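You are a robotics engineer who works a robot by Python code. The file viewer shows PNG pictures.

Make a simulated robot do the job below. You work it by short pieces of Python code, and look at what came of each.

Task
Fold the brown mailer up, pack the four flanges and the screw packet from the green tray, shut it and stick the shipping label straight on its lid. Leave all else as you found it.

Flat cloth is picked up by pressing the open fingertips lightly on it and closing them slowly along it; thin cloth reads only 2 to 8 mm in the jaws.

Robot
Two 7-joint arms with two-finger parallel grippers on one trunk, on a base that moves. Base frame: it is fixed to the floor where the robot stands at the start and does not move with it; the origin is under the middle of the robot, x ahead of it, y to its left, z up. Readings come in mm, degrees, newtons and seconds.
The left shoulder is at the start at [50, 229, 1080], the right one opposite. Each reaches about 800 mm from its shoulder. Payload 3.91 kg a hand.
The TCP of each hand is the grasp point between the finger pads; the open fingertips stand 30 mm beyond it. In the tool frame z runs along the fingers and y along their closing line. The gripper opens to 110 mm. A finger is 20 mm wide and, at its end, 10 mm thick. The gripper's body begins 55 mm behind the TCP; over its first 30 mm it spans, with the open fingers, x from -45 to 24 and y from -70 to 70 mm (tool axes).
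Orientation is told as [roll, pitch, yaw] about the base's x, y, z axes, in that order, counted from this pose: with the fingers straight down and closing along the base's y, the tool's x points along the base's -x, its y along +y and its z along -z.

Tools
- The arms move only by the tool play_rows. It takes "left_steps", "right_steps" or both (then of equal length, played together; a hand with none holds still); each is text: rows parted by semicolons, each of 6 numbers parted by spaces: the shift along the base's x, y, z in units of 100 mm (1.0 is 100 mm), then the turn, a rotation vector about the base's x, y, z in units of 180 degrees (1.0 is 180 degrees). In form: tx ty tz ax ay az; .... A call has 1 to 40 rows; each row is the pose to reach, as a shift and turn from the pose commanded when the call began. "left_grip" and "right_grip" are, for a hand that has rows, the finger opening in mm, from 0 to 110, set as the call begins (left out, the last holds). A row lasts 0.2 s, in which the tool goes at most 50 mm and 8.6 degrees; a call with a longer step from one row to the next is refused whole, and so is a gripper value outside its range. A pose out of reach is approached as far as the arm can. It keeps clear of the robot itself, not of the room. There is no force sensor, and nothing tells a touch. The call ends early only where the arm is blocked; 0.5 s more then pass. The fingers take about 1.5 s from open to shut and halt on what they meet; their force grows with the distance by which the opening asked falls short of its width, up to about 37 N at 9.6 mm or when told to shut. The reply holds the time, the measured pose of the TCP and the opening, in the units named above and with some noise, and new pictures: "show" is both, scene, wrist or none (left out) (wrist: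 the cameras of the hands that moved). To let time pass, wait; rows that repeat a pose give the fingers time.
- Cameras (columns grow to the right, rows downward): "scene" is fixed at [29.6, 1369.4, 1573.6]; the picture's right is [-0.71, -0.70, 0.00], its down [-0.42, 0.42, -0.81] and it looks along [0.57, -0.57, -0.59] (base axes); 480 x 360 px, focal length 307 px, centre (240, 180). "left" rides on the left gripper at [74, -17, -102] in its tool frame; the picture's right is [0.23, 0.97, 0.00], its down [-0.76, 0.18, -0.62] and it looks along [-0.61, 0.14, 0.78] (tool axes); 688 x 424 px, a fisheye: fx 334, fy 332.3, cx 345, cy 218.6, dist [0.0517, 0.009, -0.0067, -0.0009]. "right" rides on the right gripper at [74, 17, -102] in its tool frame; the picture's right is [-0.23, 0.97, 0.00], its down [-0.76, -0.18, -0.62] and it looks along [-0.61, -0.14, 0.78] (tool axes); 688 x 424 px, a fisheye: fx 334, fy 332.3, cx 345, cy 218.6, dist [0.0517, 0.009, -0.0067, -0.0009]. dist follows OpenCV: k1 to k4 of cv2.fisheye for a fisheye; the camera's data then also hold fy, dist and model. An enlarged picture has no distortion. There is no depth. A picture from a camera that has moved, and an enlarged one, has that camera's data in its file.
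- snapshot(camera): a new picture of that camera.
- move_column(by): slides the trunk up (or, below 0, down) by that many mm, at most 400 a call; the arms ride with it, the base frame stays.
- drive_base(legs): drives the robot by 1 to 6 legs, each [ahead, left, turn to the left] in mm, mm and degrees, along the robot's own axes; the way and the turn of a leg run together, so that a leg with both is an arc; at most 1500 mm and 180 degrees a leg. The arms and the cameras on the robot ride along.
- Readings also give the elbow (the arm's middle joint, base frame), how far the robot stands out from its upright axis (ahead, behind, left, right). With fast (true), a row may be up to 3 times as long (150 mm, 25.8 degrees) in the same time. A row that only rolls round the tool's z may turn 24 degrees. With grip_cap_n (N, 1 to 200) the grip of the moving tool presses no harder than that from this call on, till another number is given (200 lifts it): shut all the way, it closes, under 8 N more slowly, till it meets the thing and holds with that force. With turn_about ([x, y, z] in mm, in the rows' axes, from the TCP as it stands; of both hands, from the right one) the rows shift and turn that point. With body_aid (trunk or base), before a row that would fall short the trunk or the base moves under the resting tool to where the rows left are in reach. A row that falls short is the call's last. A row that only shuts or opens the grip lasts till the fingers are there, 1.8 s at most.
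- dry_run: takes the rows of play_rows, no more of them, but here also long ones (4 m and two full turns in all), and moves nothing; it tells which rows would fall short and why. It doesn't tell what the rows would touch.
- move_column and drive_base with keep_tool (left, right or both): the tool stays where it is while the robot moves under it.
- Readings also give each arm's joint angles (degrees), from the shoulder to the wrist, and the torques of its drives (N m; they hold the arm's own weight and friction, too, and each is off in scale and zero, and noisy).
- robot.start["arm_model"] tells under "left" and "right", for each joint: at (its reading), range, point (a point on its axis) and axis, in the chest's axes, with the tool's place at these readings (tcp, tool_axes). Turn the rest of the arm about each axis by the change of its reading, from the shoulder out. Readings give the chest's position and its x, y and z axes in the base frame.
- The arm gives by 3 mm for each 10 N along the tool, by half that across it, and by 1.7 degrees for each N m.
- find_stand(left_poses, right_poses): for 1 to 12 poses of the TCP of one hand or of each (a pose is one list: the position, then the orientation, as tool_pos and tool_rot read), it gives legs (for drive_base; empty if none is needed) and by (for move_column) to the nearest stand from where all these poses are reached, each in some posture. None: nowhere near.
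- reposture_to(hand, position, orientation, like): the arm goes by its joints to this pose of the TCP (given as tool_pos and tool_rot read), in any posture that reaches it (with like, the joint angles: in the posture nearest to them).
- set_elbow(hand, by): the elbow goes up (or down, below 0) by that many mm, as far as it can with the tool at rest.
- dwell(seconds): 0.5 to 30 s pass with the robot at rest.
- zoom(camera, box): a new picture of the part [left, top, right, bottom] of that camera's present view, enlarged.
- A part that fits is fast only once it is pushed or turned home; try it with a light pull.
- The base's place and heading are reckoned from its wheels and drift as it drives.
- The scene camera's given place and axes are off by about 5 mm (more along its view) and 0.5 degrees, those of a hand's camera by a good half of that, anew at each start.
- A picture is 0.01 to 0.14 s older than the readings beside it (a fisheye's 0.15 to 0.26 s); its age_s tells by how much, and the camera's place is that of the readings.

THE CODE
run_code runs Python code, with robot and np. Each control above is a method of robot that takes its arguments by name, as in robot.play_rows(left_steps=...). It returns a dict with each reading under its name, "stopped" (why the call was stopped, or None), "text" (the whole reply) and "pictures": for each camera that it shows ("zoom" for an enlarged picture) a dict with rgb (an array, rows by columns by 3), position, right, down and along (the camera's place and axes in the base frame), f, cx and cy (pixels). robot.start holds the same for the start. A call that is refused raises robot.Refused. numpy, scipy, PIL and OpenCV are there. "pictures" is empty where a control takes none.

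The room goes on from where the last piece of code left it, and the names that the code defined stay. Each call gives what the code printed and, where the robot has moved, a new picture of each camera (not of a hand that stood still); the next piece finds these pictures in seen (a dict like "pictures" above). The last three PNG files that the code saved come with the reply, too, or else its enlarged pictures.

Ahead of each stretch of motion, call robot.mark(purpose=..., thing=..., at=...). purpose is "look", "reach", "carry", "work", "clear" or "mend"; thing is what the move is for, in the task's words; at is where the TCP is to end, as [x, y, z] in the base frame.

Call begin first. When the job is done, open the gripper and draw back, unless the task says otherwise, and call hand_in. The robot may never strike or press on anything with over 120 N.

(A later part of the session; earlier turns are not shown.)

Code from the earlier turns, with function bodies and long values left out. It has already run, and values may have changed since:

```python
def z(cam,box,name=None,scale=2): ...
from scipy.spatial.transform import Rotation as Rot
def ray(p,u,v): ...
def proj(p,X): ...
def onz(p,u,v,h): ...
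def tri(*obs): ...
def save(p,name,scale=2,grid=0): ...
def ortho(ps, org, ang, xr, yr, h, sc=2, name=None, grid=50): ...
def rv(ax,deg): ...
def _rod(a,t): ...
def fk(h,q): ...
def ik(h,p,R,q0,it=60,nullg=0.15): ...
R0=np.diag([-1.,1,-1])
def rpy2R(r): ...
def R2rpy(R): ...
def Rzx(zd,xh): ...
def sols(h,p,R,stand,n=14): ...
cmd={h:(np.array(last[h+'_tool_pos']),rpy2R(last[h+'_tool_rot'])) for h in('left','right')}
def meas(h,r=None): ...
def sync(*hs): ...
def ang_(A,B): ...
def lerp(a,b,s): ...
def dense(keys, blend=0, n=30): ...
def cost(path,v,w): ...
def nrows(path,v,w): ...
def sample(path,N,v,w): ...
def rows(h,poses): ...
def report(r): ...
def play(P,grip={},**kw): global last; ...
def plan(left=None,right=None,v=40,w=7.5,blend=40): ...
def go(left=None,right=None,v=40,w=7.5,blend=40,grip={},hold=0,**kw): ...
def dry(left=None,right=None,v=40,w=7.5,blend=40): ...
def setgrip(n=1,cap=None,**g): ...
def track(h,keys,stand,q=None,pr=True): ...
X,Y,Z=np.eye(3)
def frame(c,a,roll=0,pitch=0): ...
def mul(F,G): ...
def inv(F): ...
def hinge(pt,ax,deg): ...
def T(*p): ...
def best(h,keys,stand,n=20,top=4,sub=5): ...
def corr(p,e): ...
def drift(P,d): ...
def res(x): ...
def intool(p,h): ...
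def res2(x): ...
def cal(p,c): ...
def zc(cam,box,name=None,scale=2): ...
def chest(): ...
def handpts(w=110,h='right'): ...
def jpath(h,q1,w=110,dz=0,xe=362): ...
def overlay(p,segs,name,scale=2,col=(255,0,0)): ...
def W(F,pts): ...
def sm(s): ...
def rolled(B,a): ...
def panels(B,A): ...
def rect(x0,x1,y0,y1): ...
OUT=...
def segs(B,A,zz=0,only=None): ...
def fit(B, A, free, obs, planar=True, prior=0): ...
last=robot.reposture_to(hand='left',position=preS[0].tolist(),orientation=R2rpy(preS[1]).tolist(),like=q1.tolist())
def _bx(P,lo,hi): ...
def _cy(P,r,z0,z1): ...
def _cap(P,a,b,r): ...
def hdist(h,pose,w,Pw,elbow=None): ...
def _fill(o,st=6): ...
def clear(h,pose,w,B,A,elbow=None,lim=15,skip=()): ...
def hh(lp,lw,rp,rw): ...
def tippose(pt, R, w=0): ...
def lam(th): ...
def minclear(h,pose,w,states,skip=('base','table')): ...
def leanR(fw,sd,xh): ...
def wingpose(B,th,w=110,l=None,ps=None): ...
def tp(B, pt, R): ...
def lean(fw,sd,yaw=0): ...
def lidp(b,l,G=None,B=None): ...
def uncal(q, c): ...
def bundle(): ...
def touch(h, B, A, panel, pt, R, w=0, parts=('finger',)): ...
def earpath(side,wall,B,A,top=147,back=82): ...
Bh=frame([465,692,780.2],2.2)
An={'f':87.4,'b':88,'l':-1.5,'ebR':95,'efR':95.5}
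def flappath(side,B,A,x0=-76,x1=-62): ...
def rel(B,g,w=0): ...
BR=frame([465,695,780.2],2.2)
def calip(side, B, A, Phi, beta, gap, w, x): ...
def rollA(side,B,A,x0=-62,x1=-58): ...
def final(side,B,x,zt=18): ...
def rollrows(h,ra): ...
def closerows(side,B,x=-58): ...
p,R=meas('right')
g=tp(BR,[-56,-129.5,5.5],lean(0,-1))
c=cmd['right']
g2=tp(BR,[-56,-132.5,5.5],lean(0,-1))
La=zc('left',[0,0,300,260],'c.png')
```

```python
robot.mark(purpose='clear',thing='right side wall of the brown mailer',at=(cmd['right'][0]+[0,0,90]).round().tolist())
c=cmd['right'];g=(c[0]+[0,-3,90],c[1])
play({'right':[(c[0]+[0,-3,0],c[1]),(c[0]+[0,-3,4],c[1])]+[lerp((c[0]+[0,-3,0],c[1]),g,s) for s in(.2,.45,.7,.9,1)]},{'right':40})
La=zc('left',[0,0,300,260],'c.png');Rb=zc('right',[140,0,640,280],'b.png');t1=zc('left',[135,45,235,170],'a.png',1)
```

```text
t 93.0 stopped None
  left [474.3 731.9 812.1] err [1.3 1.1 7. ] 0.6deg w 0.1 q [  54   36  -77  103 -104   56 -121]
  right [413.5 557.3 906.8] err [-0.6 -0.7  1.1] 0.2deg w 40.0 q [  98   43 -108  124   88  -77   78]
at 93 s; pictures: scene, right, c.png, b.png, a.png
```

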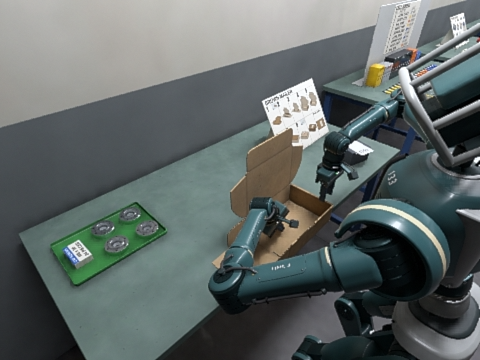

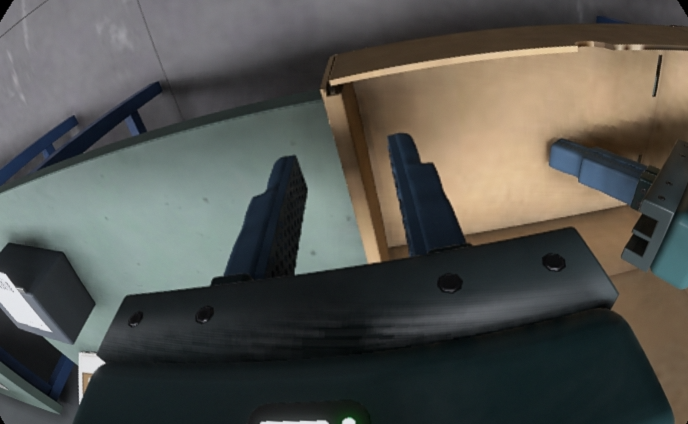

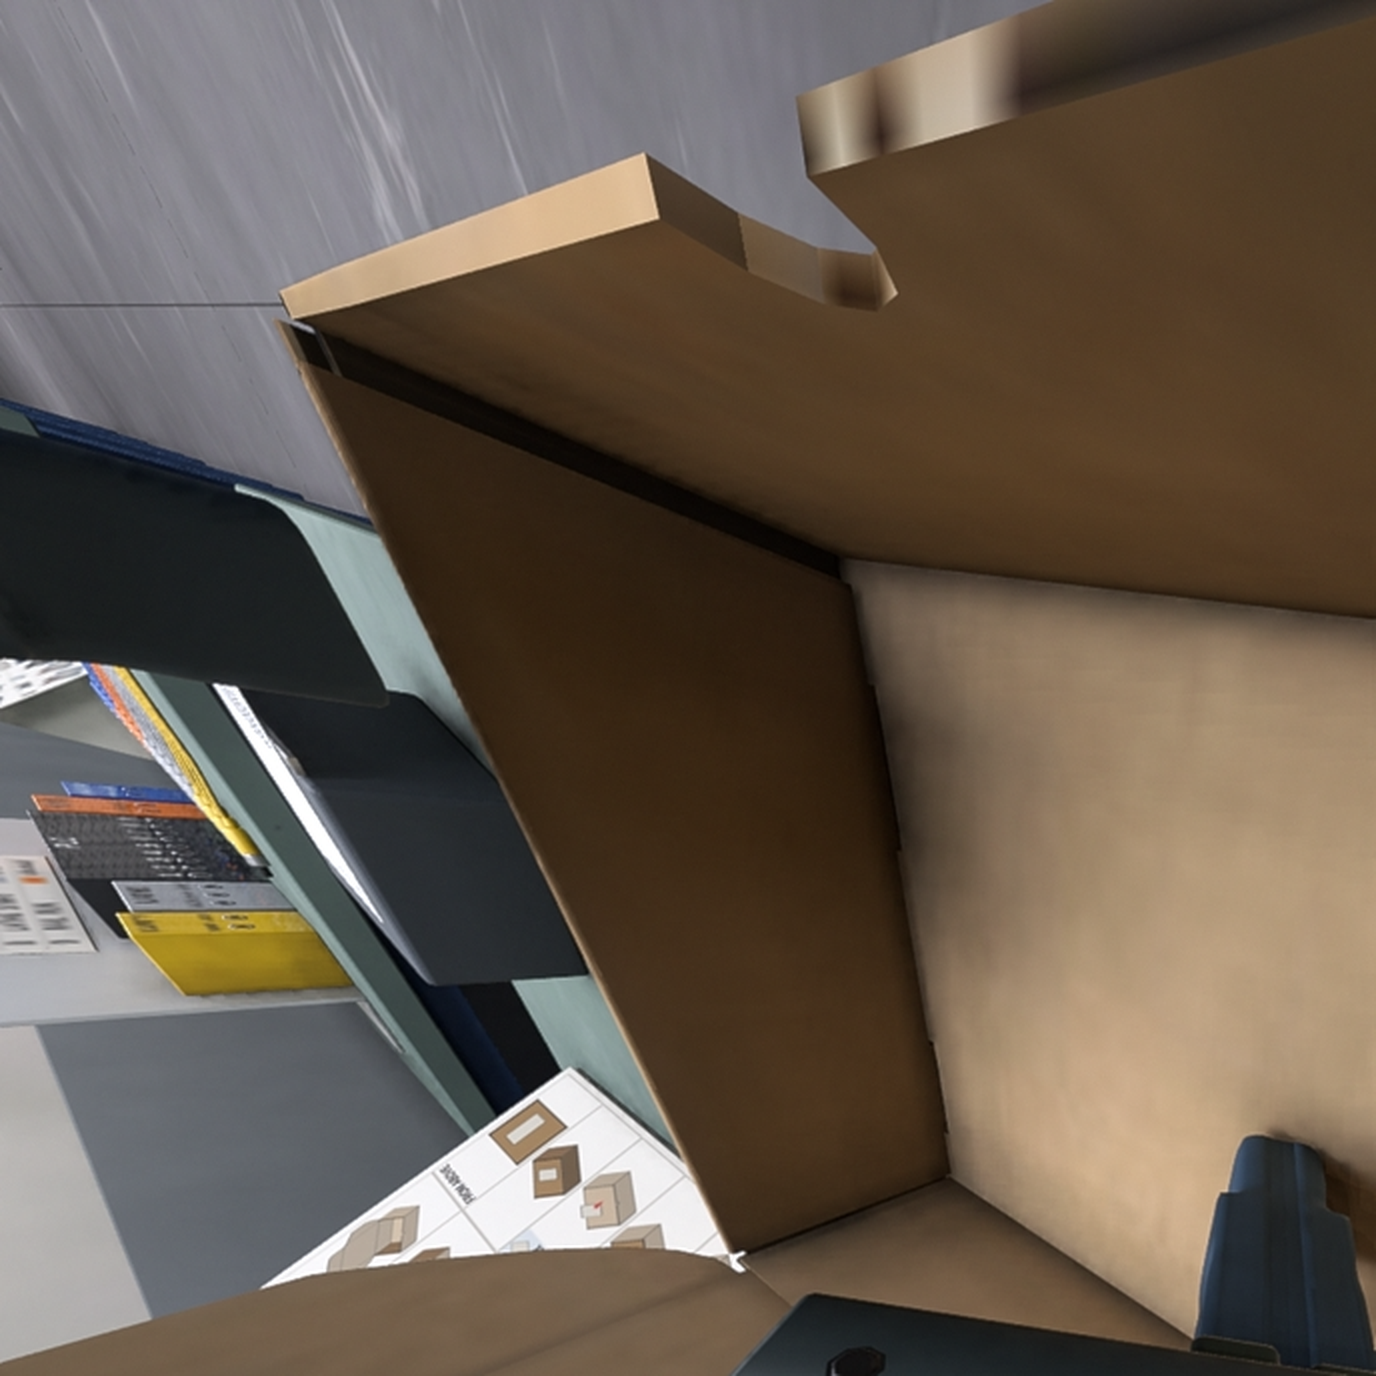

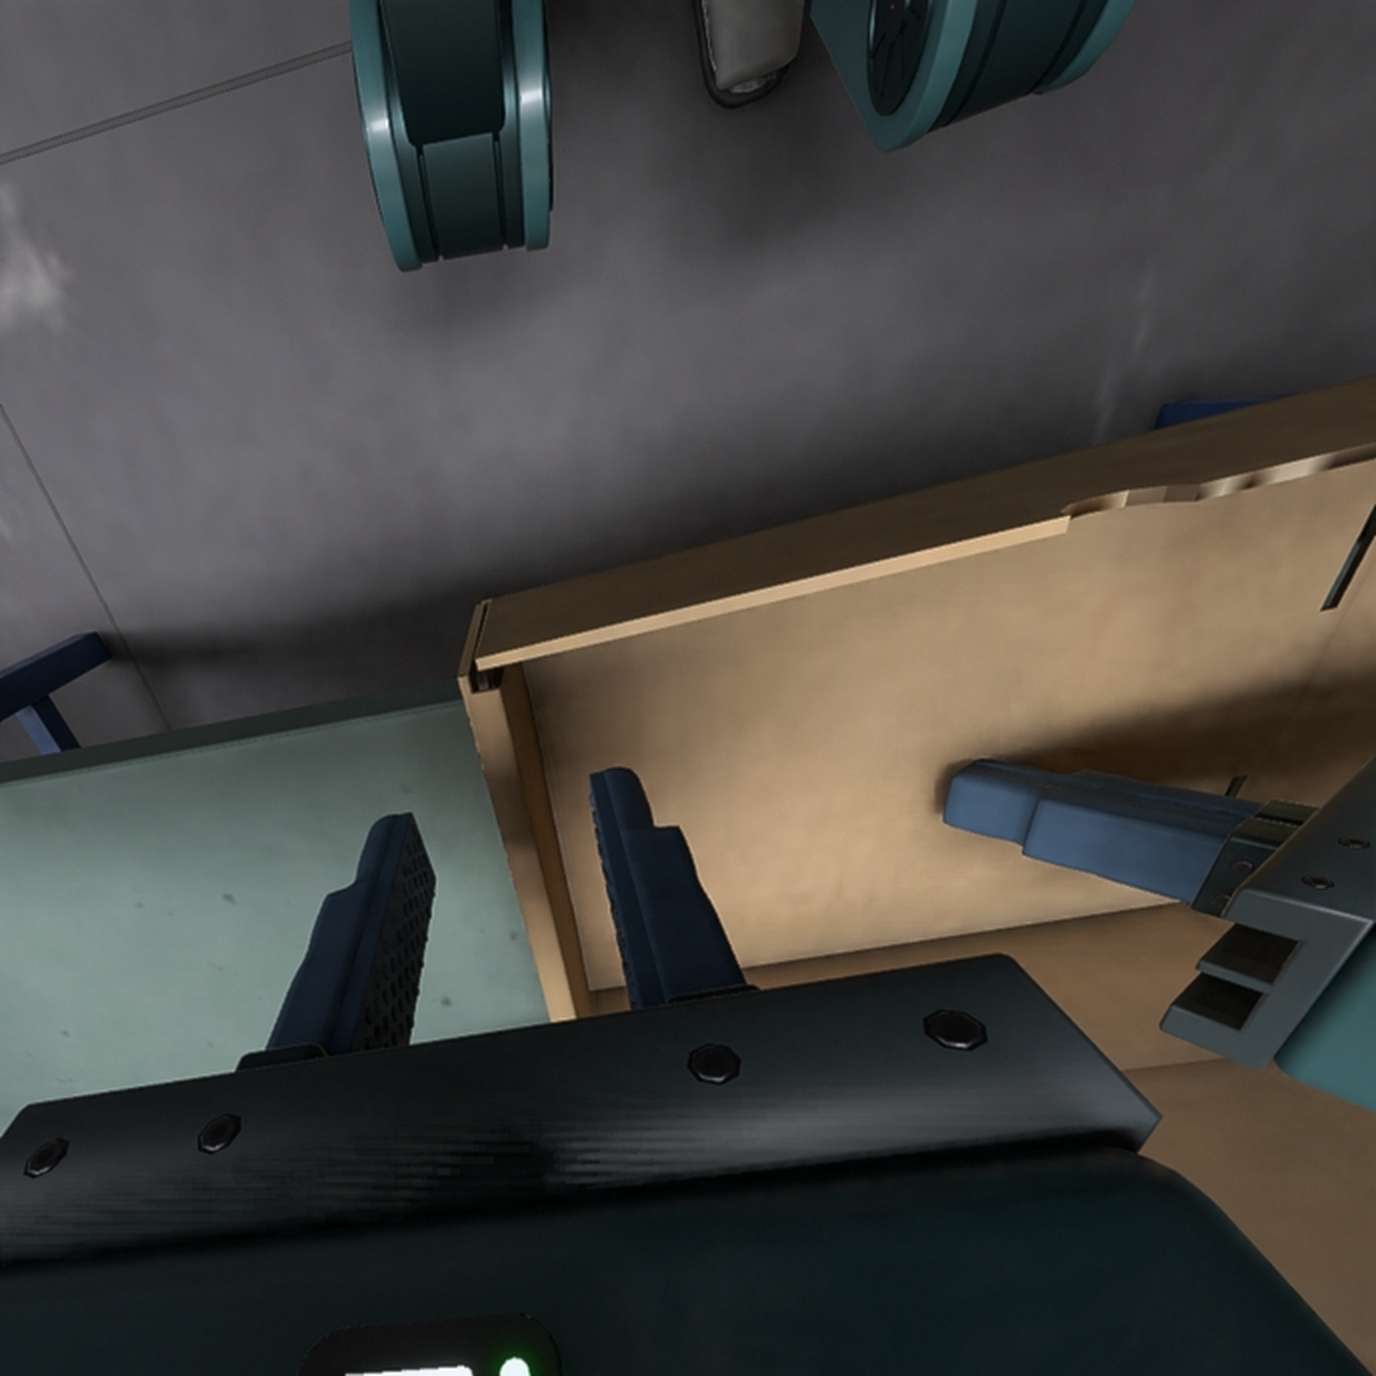

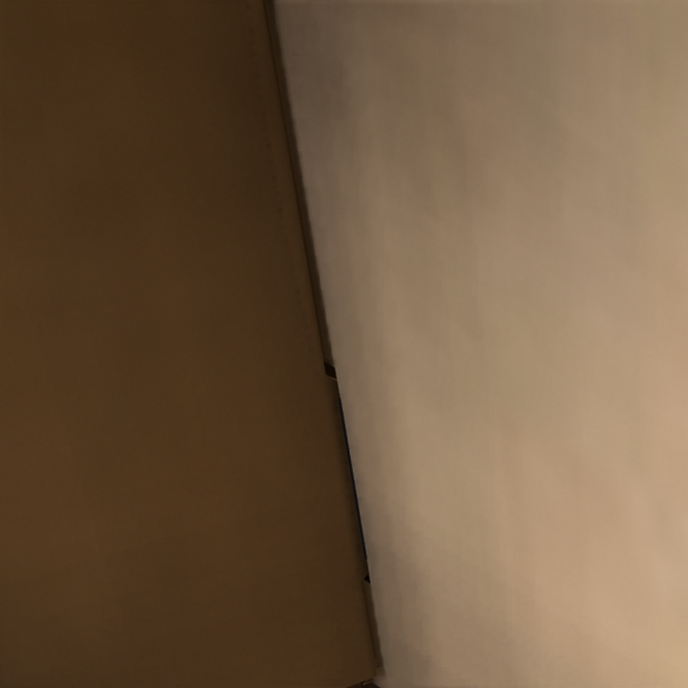

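```python
An.update(sR=90,rR=90,iR=90,ebR=90,efR=90)
oR=(Rb,2,[('base',(-29.3,127,1.4),(1329,608)),('base',(29.3,127,1.4),(1238,778)),('front',(-167.5,-131,0),(478,665)),('front',(-167.5,-11,0),(1066,525)),('base',(-89.5,-131,0),(486,601)),('base',(88,-125,1.4),(590,990))])
oL=(La,2,[('base',(-65.6,-124.7,1.4),(874,686)),('base',(-29.3,-124.7,1.4),(901,851)),('base',(29.3,-124.7,1.4),(933,1042)),('base',(65.6,-124.7,1.4),(947,1133)),('front',(-167.5,-131,1.4),(294,319)),('front',(-167.5,-11,1.4),(658,217))])
Sb=zc('scene',[190,140,370,290],'a.png',3)
for o in([oR],[oL],[oR,oL]): Bf,Af=fit(Bh,An,['x','y','rz','f'],o)
overlay(Sb,segs(Bf,Af),'a.png',3)
```

```text
res [1.6 1.3 0.1 0.9 2.4 1. ]
B [467.76 690.89 780.2 ] [0.   0.   2.26] {'f': 88.1, 'b': 88.0, 'l': -1.5, 'ebR': 90.0, 'efR': 90.0, 'sR': 90.0, 'rR': 90.0, 'iR': 90.0}
res [0.9 0.  0.2 1.  1.  0.3]
B [465.69 686.91 780.2 ] [0.   0.   2.69] {'f': 87.1, 'b': 88.0, 'l': -1.5, 'ebR': 90.0, 'efR': 90.0, 'sR': 90.0, 'rR': 90.0, 'iR': 90.0}
res [2.2 2.  1.5 1.7 1.5 2.1 1.9 1.7 1.4 1.5 2.  2.2]
B [466.96 689.88 780.2 ] [0.   0.   2.08] {'f': 88.0, 'b': 88.0, 'l': -1.5, 'ebR': 90.0, 'efR': 90.0, 'sR': 90.0, 'rR': 90.0, 'iR': 90.0}
at 93 s; pictures: a.png
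```

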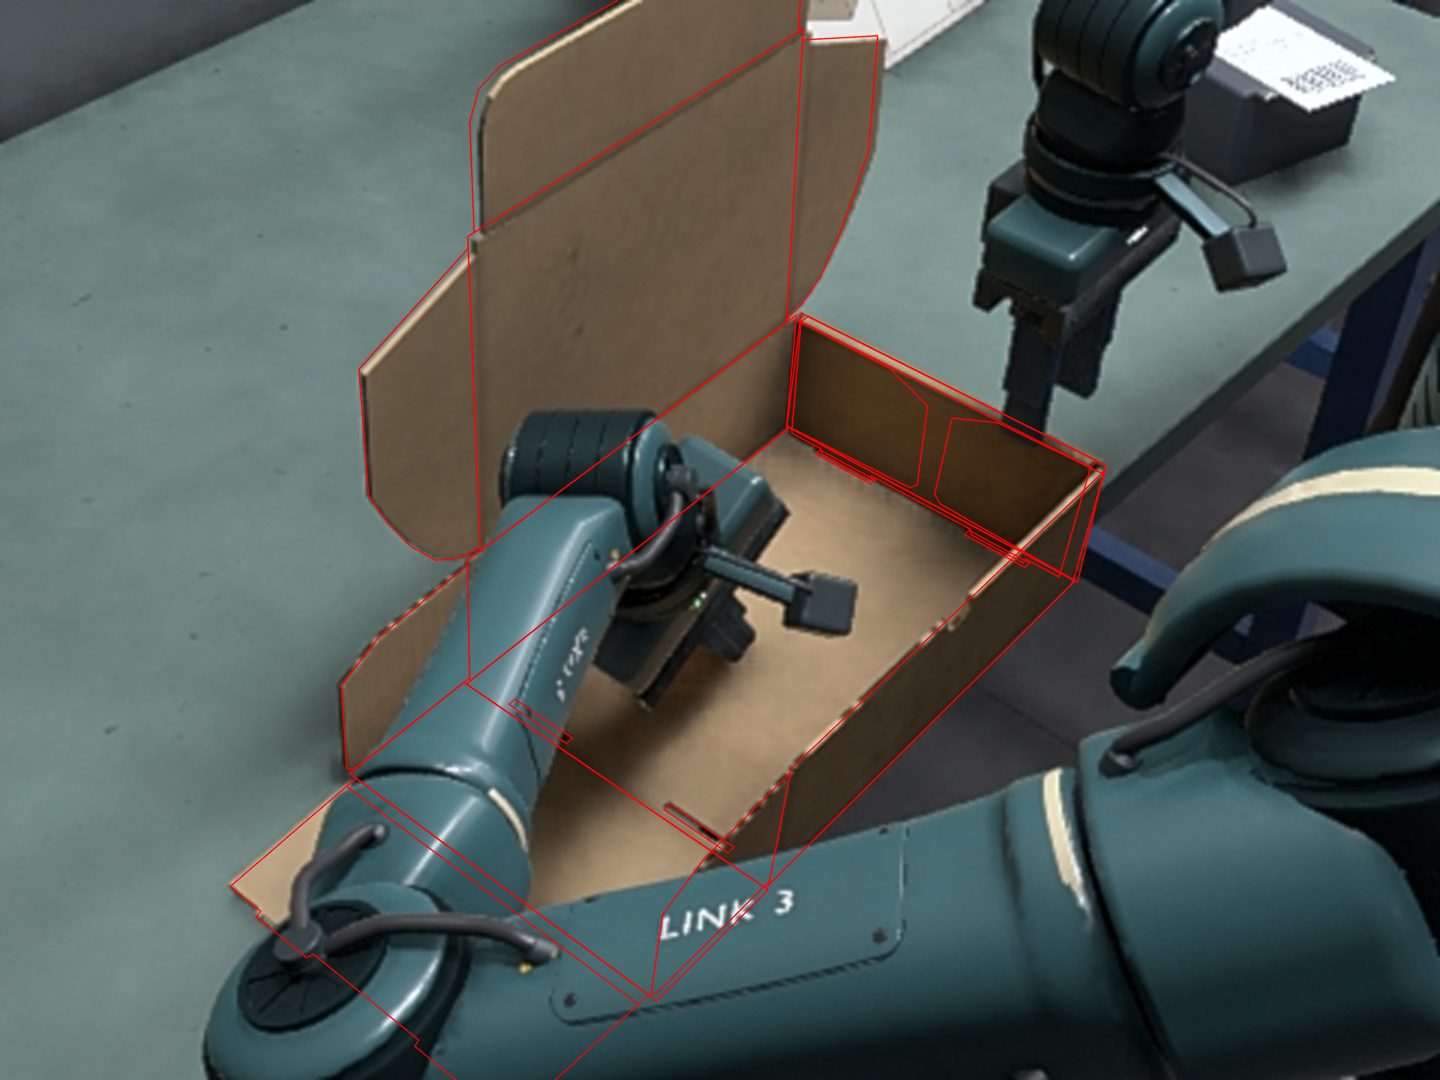

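```python
Bh=frame([466.5,689,780.2],2.3);An.update(f=87.8,b=88)
holdR=tp(Bh,[12,-28,1.4],R0)
eb=earpath('L','b',Bh,An,top=145);g0=eb[0][0];Rq=Bh[1].T@g0[1]
kL=[tp(Bh,[12,45,32],lean(2,-34)),tp(Bh,[35,235,60],Rq),tp(Bh,[112,252,45],Rq),(g0[0]+[8,0,0],g0[1])]
kR=[tp(Bh,[-25,-85,104],R0),tp(Bh,[10,-32,88],R0),(holdR[0]+[0,0,14],holdR[1])]
P=plan(left=kL,right=kR,v=34,blend=30)
for a,b in zip(P['left'],P['right']):print(rel(Bh,a).round(0),rel(Bh,b).round(0),clear('left',a,0,Bh,An,lim=10),clear('right',b,60,Bh,An,lim=10),hh(a,0,b,60))
ef=earpath('L','f',Bh,dict(An,ebL=95),top=145)
print([(clear('left',g,0,Bh,A,lim=8),hh(g,0,holdR,60)) for g,A in (eb+ef)[::5]])
dry(left=kL+[g for g,A in eb[::3]],right=kR+[holdR],blend=0)
```

```text
[10. 32. 12.] [ -53. -124.   97.] {'finger-base': 4, 'finger-table': 8} {} 115
[13. 52. 29.] [ -45. -113.   99.] {} {} 119
[16. 81. 37.] [ -36. -100.  101.] {} {} 133
[ 20. 111.  42.] [-27. -87. 101.] {} {} 149
[ 24. 141.  46.] [-18. -74. 100.] {} {} 165
[ 27. 171.  51.] [ -9. -61.  97.] {} {} 182
[ 31. 201.  55.] [ -0. -48.  92.] {} {} 199
[ 41. 229.  58.] [  6. -37.  82.] {} {} 217
[ 68. 242.  54.] [ 10. -32.  68.] {} {} 225
[ 97. 246.  47.] [ 11. -30.  52.] {} {} 231
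[112. 225.  35.] [ 11. -29.  36.] {'finger-ebL': 9} {} 212
[111. 201.  25.] [ 12. -28.  23.] {'finger-ebL': 8} {} 188
[111. 188.  21.] [ 12. -28.  15.] {'finger-ebL': 8} {} 175
[({'finger-ebL': 0}, 172), ({'finger-ebL': 0}, 161), ({'finger-ebL': 0}, 137), ({'finger-ebL': 0}, 101), ({'finger-ebL': 0}, 72), ({'finger-ebL': 0}, 88), ({'finger-ebL': 0}, 125), ({'finger-efL': 0}, 171), ({'finger-efL': 0}, 145), ({'finger-efL': 0}, 113), ({'finger-efL': 0}, 83), ({'finger-efL': 0}, 89), ({'finger-efL': 0}, 119)]
17 rows: every row is in reach
at 93 s; pictures: scene
```

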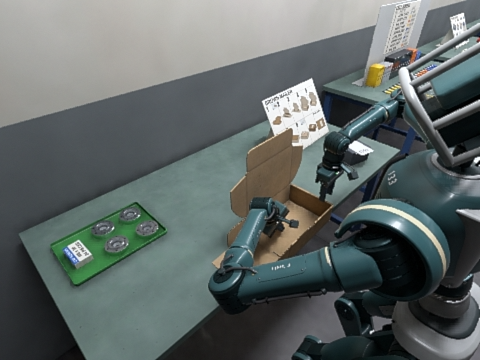

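```python
c=cmd['left'];kL=[(c[0]+[0,0,18],c[1]),tp(Bh,[14,70,36],lean(2,-34)),tp(Bh,[35,238,60],Rq),tp(Bh,[116,256,45],Rq),(g0[0]+[9,0,0],g0[1])]
robot.mark(purpose='reach',thing='left back ear of the brown mailer; base, to hold it down',at=kL[-1][0].round().tolist())
P=plan(left=kL,right=kR,v=34,blend=26)
for dz in(7,0,-4,-7):P['right'].append((holdR[0]+[0,0,dz],holdR[1]));P['left'].append(P['left'][-1])
play(P,{'right':60})
La=zc('left',[100,0,540,260]);overlay(La,segs(Bh,An),'a.png',2)
Rb=zc('right',[100,0,688,280]);overlay(Rb,segs(Bh,An),'b.png',2)
```

```text
t 97.4 stopped None
  left [571.  898.4 825.1] err [ 0.2 -1.1  0.7] 0.1deg w 0.1 q [  56   46  -66   77  -77   68 -161]
  right [480.  661.7 813.4] err [0.4 0.2 8.8] 0.1deg w 59.6 q [  85   19 -109   95   83  -70   76]
at 97 s; pictures: scene, right, left, a.png, b.png
```

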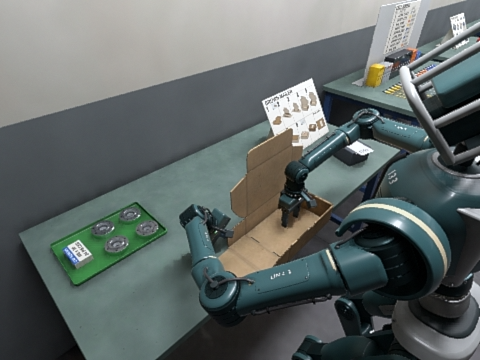

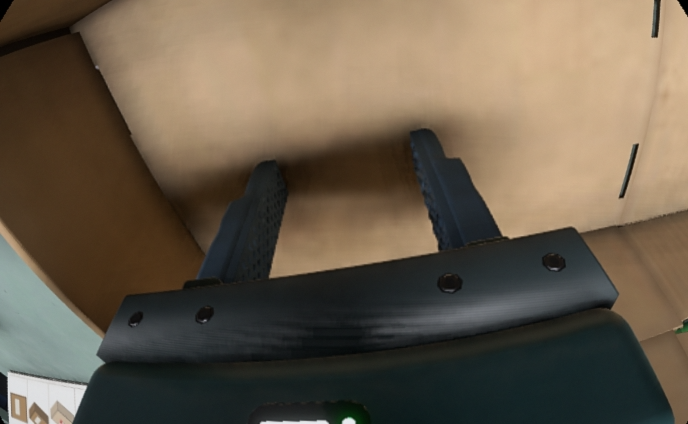

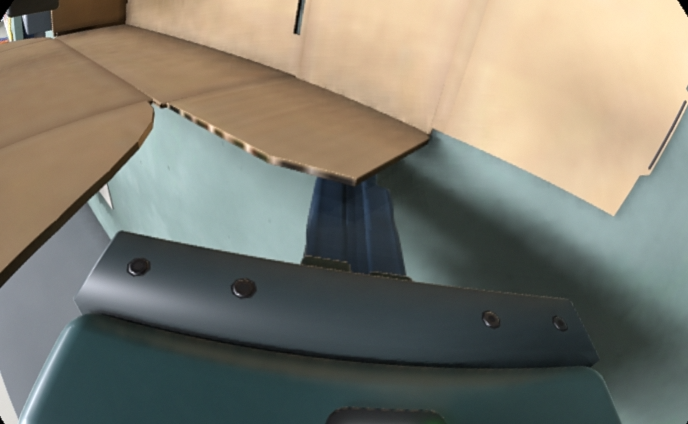

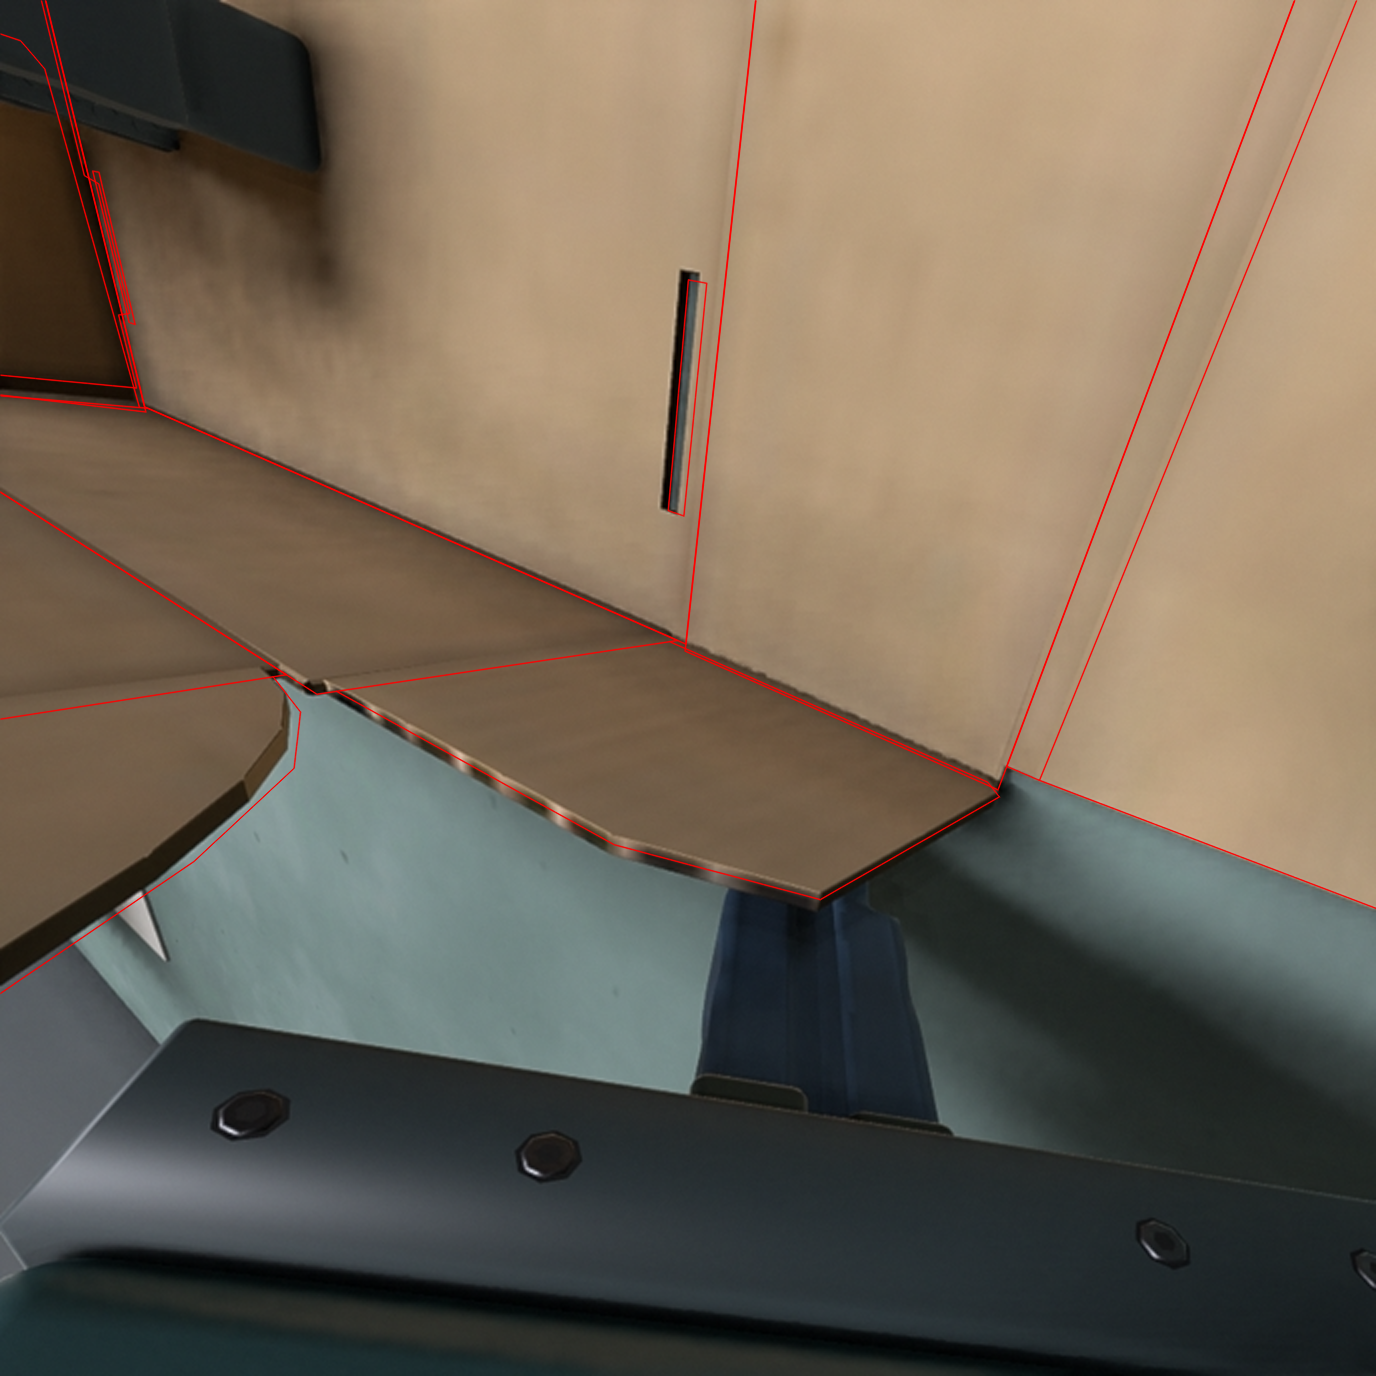

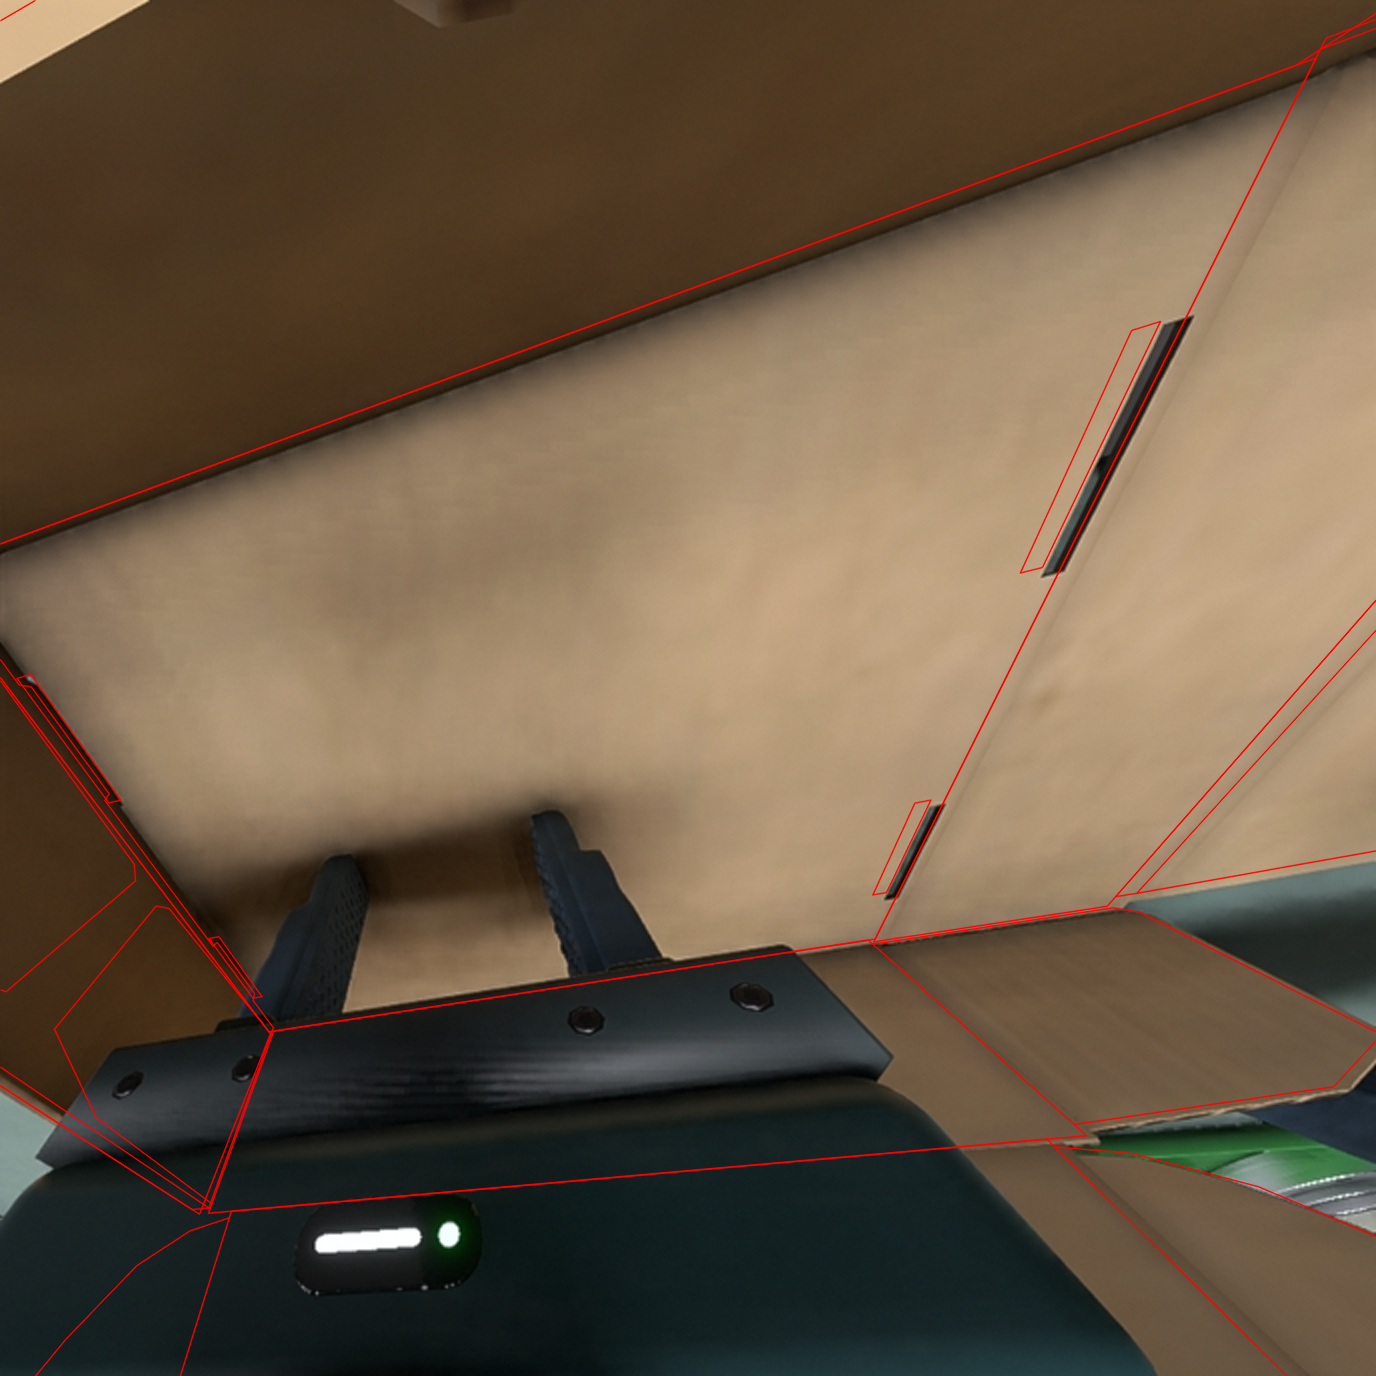

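```python
import inspect
robot.mark(purpose='work',thing='left back ear of the mailer',at=[round(float(x)) for x in eb[21][0][0]])
go(left=[g for g,A in eb[:22]],v=20,hold=1)
go(left=[g for g,A in eb[22:]]+[eb[-1][0]]*3,v=22)
p=zc('scene',[150,120,330,255],'a.png',2)
overlay(p,segs(Bh,dict(An,ebL=95)),'a.png',2)
p2=zc('right',[0,0,688,424])
overlay(p2,segs(Bh,dict(An,ebL=95)),'b.png',1.3)
```

```text
t 99.9 stopped None
  left [503.9 802.9 827. ] err [-1.5  3.2  1.2] 0.3deg w 0.1 q [  52   48  -72  106 -103   48 -127]
  right [480.5 661.3 812.5] err [ 0.9 -0.2  7.9] 0.4deg w 59.4 q [  86   19 -110   95   84  -69   76]
t 101.3 stopped None
  left [492.4 859.4 825.6] err [ 0.2  1.1 -1. ] 0.3deg w 0.1 q [  50   56  -70  105  -89   50 -141]
  right [480.5 661.3 812.5] err [ 0.9 -0.2  7.9] 0.4deg w 59.4 q [  86   19 -110   95   84  -69   76]
at 101 s; pictures: scene, left, a.png, b.png
```

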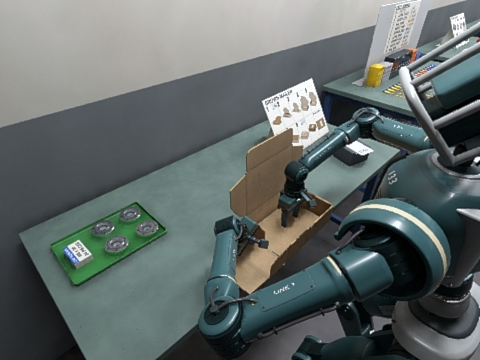

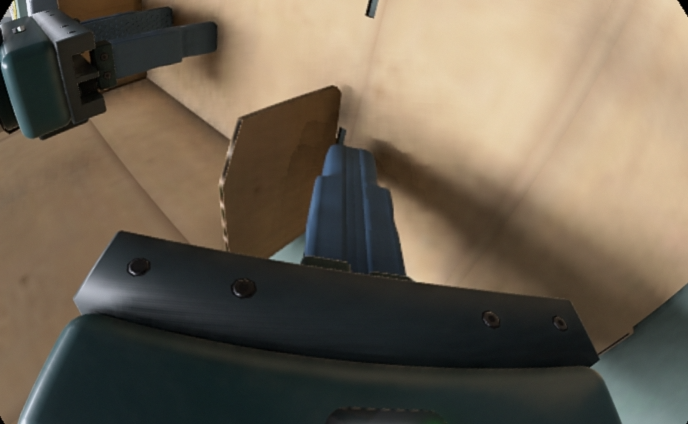

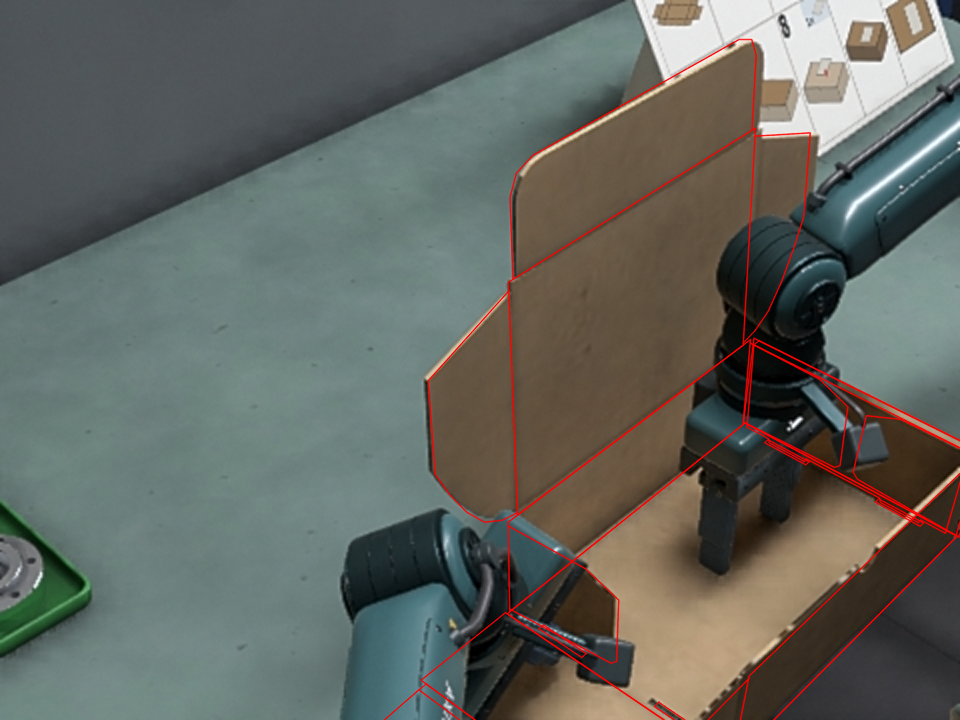

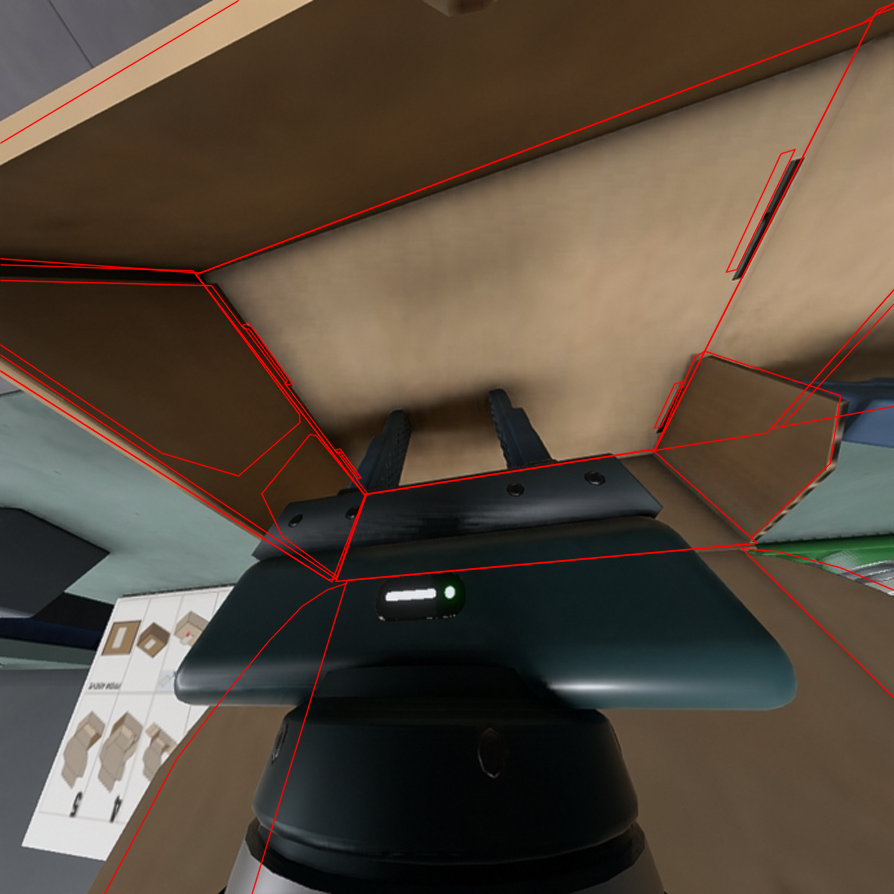

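```python
An['ebL']=95
g0=ef[0][0]
print(rel(Bh,cmd['left']) if 0 else '', R2rpy(g0[1]), g0[0])
Rm=g0[1]
via=[tp(Bh,[-20,225,24],lean(12,-38)),tp(Bh,[-72,246,24],lean(10,-38)),tp(Bh,[-116,240,22],lean(10,-38)),(g0[0]-10*Bh[1][:,0],g0[1])]
path=dense([cmd['left']]+via+[g0],25)[:-1]+[g for g,A in ef[:22]]
for i in range(0,len(path)-22,16): print(i,path[i][0].round(),clear('left',path[i],0,Bh,An,lim=12))
P=plan(path,None,25,7.5,0)
print(len(P['left']))
```

```text
[-38.27  -6.23   4.89] [353.3  891.06 824.17]
0 [492. 858. 827.] {}
16 [468. 888. 827.] {}
32 [444. 916. 827.] {}
48 [424. 932. 828.] {}
64 [407. 940. 828.] {}
80 [404. 941. 828.] {}
96 [389. 946. 828.] {}
112 [366. 947. 827.] {}
128 [358. 946. 827.] {}
144 [356. 946. 827.] {}
160 [341. 937. 826.] {}
176 [339. 919. 825.] {}
192 [340. 916. 825.] {}
208 [341. 906. 825.] {'finger-efL': 11}
224 [345. 892. 824.] {'finger-efL': 8}
240 [349. 891. 824.] {'finger-efL': 4}
256 [352. 891. 824.] {'finger-efL': 1}
18
at 101 s; pictures: none, as the robot has not moved
```

```python
ap=dense([cmd['left']]+via+[g0],25)
P1=plan(ap[1:],None,36,7.5,0)['left']; 
c0=cmd['left']; cmd['left']=g0
P2=plan([g for g,A in ef[1:22]],None,20,7.5,40)['left']; cmd['left']=c0
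r=robot.dry_run(left_steps=rows('left',P1+P2));print(len(P1),len(P2),r['text'][:300])
if 'fall short' not in r['text'] or 'No row' in r['text'] or 'no row' in r['text']:
    print('ok')
```

```text
9 9 every row is in reach
ok
at 101 s; pictures: scene
```

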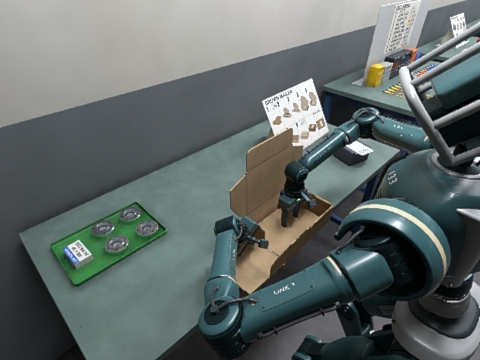

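```python
robot.mark(purpose='work',thing='left front ear of the mailer',at=[round(float(x)) for x in ef[21][0][0]])
play({'left':P1+P2+[P2[-1]]})
go(left=[g for g,A in ef[22:]]+[ef[-1][0]]*3,v=22)
p2=zc('right',[0,0,688,424])
overlay(p2,segs(Bh,dict(An,efL=95)),'b.png',1.3)
p3=zc('left',[0,0,688,424])
overlay(p3,segs(Bh,dict(An,efL=95)),'a.png',1.3)
```

```text
t 105.3 stopped None
  left [415.3 801.8 827. ] err [2.  5.2 0.6] 0.3deg w 0.1 q [  47   55  -72  120 -103   51 -123]
  right [480.  661.1 812.5] err [ 0.4 -0.4  7.9] 0.1deg w 59.4 q [  86   19 -110   95   84  -69   76]
t 106.7 stopped None
  left [422.3 855.  827.3] err [-0.1 -0.1  0.5] 0.1deg w 0.1 q [  44   64  -70  119  -94   48 -135]
  right [480.4 661.1 812.8] err [ 0.8 -0.4  8.2] 0.2deg w 59.4 q [  86   19 -110   95   84  -69   76]
at 107 s; pictures: scene, left, b.png, a.png
```

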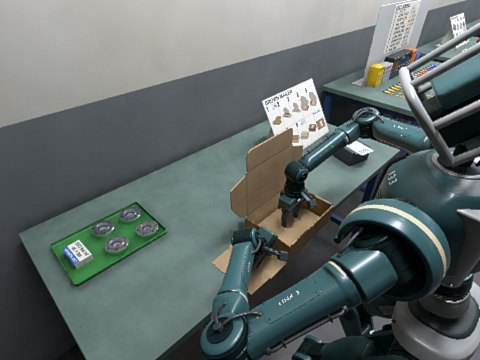

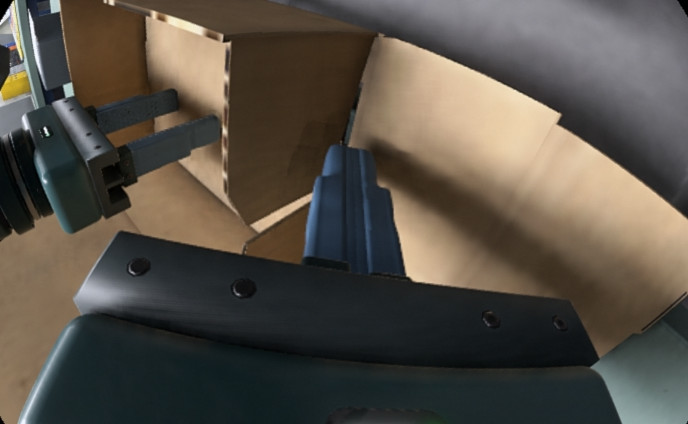

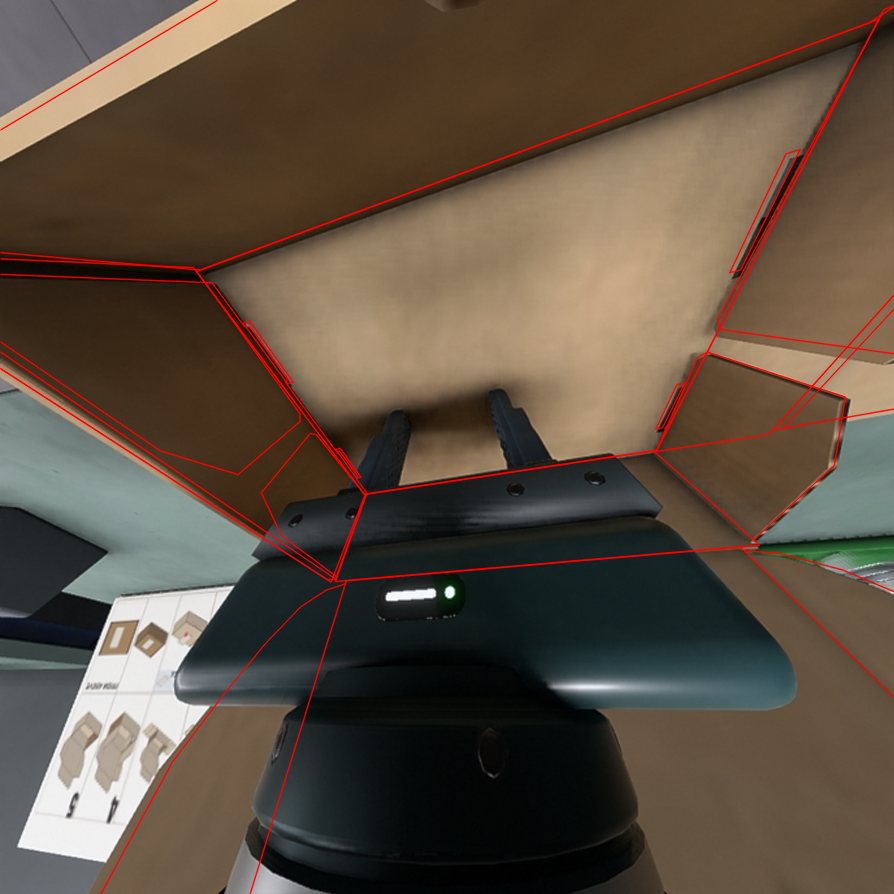

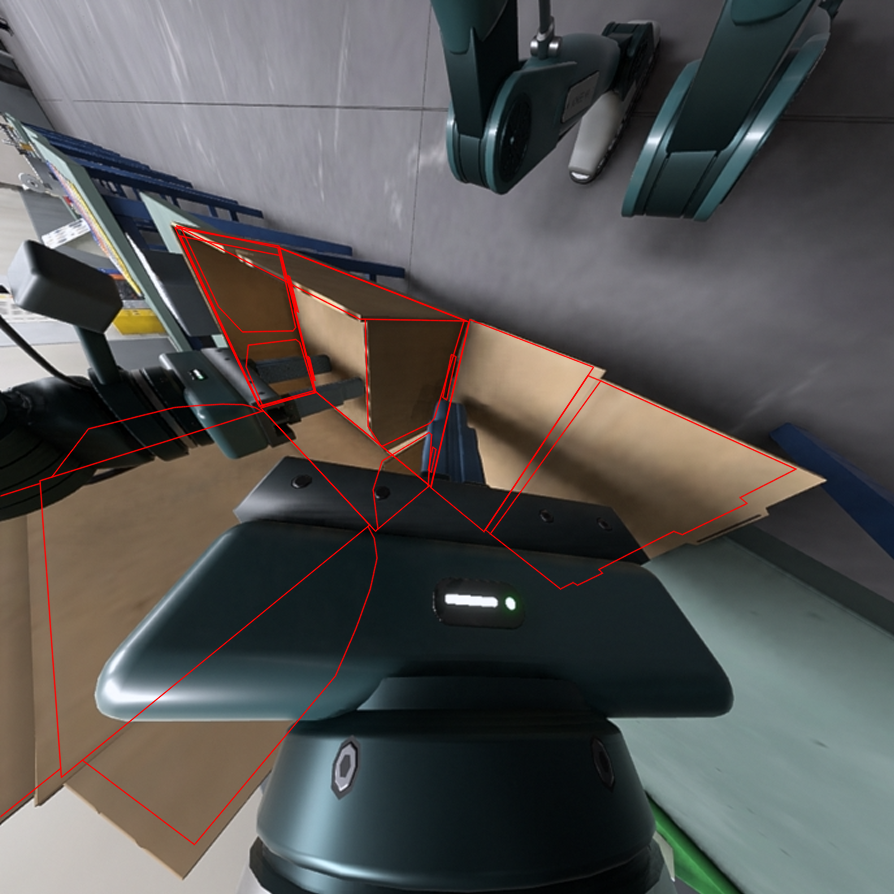

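```python
An['efL']=95
print(OUT['iL'],OUT['sL'])
fp=flappath('L',Bh,An,-64,-62)
g0=fp[0][0]
print(g0[0],R2rpy(g0[1]),clear('left',g0,0,Bh,An))
for g,A in fp[::2]: print(g[0].round(),round(A['sL']),clear('left',g,0,Bh,A,lim=10),round(hh(g,0,cmd['right'],60)))
```

```text
[array([[ 86.5, 219. ],
       [ 83.5, 294.7],
       [ 64. , 294.7],
       [ 63. , 298. ],
       [ 32. , 298. ],
       [ 31. , 294.7],
       [-31. , 294.7],
       [-32. , 298. ],
       [-63. , 298. ],
       [-64. , 294.7],
       [-83.5, 294.7],
       [-86.5, 219. ]])] [array([[-91. , 133.5],
       [ 91. , 133.5],
       [ 91. , 212.5],
       [-91. , 212.5],
       [-91. , 133.5]])]
[382.52 987.67 763.58] [-53.    -9.37  14.49] {'finger-iL': 0, 'finger-table': 13, 'body-table': 11}
[383. 988. 764.] 0 {'finger-iL': 0} 269
[382. 990. 808.] 10 {'finger-iL': 0} 259
[384. 977. 851.] 20 {'finger-iL': 0} 239
[386. 963. 873.] 30 {'finger-iL': 0} 224
[389. 947. 892.] 40 {'finger-iL': 0} 207
[391. 928. 907.] 50 {'finger-iL': 0} 189
[394. 907. 919.] 60 {'finger-iL': 0} 168
[396. 883. 926.] 70 {'finger-iL': 0} 145
[398. 858. 929.] 80 {'finger-iL': 0} 121
[399. 834. 929.] 90 {'finger-iL': 0} 98
at 107 s; pictures: none, as the robot has not moved
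```

```python
B2,A2=fit(Bh,An,['sL','iL'],[(p3,1.3,[('iL',(-83.5,294.7,1.4),(826,480)),('sL',(-91,212.5,1.4),(604,371))])])
print(W(panels(Bh,A2)['iL'],[-83.5,294.7,0]))
print(rel(Bh,cmd['left']) if False else W(inv(Bh),cmd['left'][0]+30*cmd['left'][1][:,2]), W(inv(Bh),g0[0]+30*g0[1][:,2]))
Rg=Bh[1].T@g0[1]
via=[tp(Bh,[-62,262,34],lean(14,-42)),tp(Bh,[-76,328,12],lean(22,-50)),tp(Bh,[-70,308,-30],Rg),(g0[0]-3*Z,g0[1])]
path=dense([cmd['left']]+via+[g0],20)
for i in range(0,len(path),12): print(i,W(inv(Bh),path[i][0]+30*path[i][1][:,2]).round(),clear('left',path[i],0,Bh,A2,lim=12))
```

```text
res [3.5 5.4]
B [466.5 689.  780.2] [0.  0.  2.3] {'f': 87.8, 'b': 88.0, 'l': -1.5, 'ebR': 90.0, 'efR': 90.0, 'sR': 90.0, 'rR': 90.0, 'iR': 90.0, 'ebL': 95.0, 'efL': 95.0, 'sL': 0.6, 'iL': 5.8}
[371.26 979.64 789.49]
[-35.35 149.25  23.1 ] [-64.   279.   -34.43]
0 [-35. 149.  23.] {}
12 [-45. 188.  27.] {}
24 [-54. 227.  31.] {}
36 [-60. 252.  33.] {}
48 [-63. 267.  31.] {}
60 [-66. 282.  27.] {'finger-iL': 9}
72 [-69. 294.  23.] {'finger-iL': 6}
84 [-72. 307.  19.] {}
96 [-74. 319.  13.] {}
108 [-74. 322.   3.] {}
120 [-73. 319.  -7.] {}
132 [-73. 318.  -9.] {}
144 [-73. 317. -12.] {}
156 [-71. 309. -24.] {}
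168 [-68. 300. -31.] {}
180 [-67. 294. -34.] {}
192 [-67. 293. -34.] {}
204 [-66. 291. -34.] {}
216 [-65. 283. -36.] {'finger-iL': 12, 'body-table': 11}
228 [-64. 279. -36.] {'finger-iL': 10, 'body-table': 10}
240 [-64. 279. -36.] {'finger-iL': 9, 'body-table': 10}
252 [-64. 279. -35.] {'finger-iL': 8, 'body-table': 11}
at 107 s; pictures: none, as the robot has not moved
```

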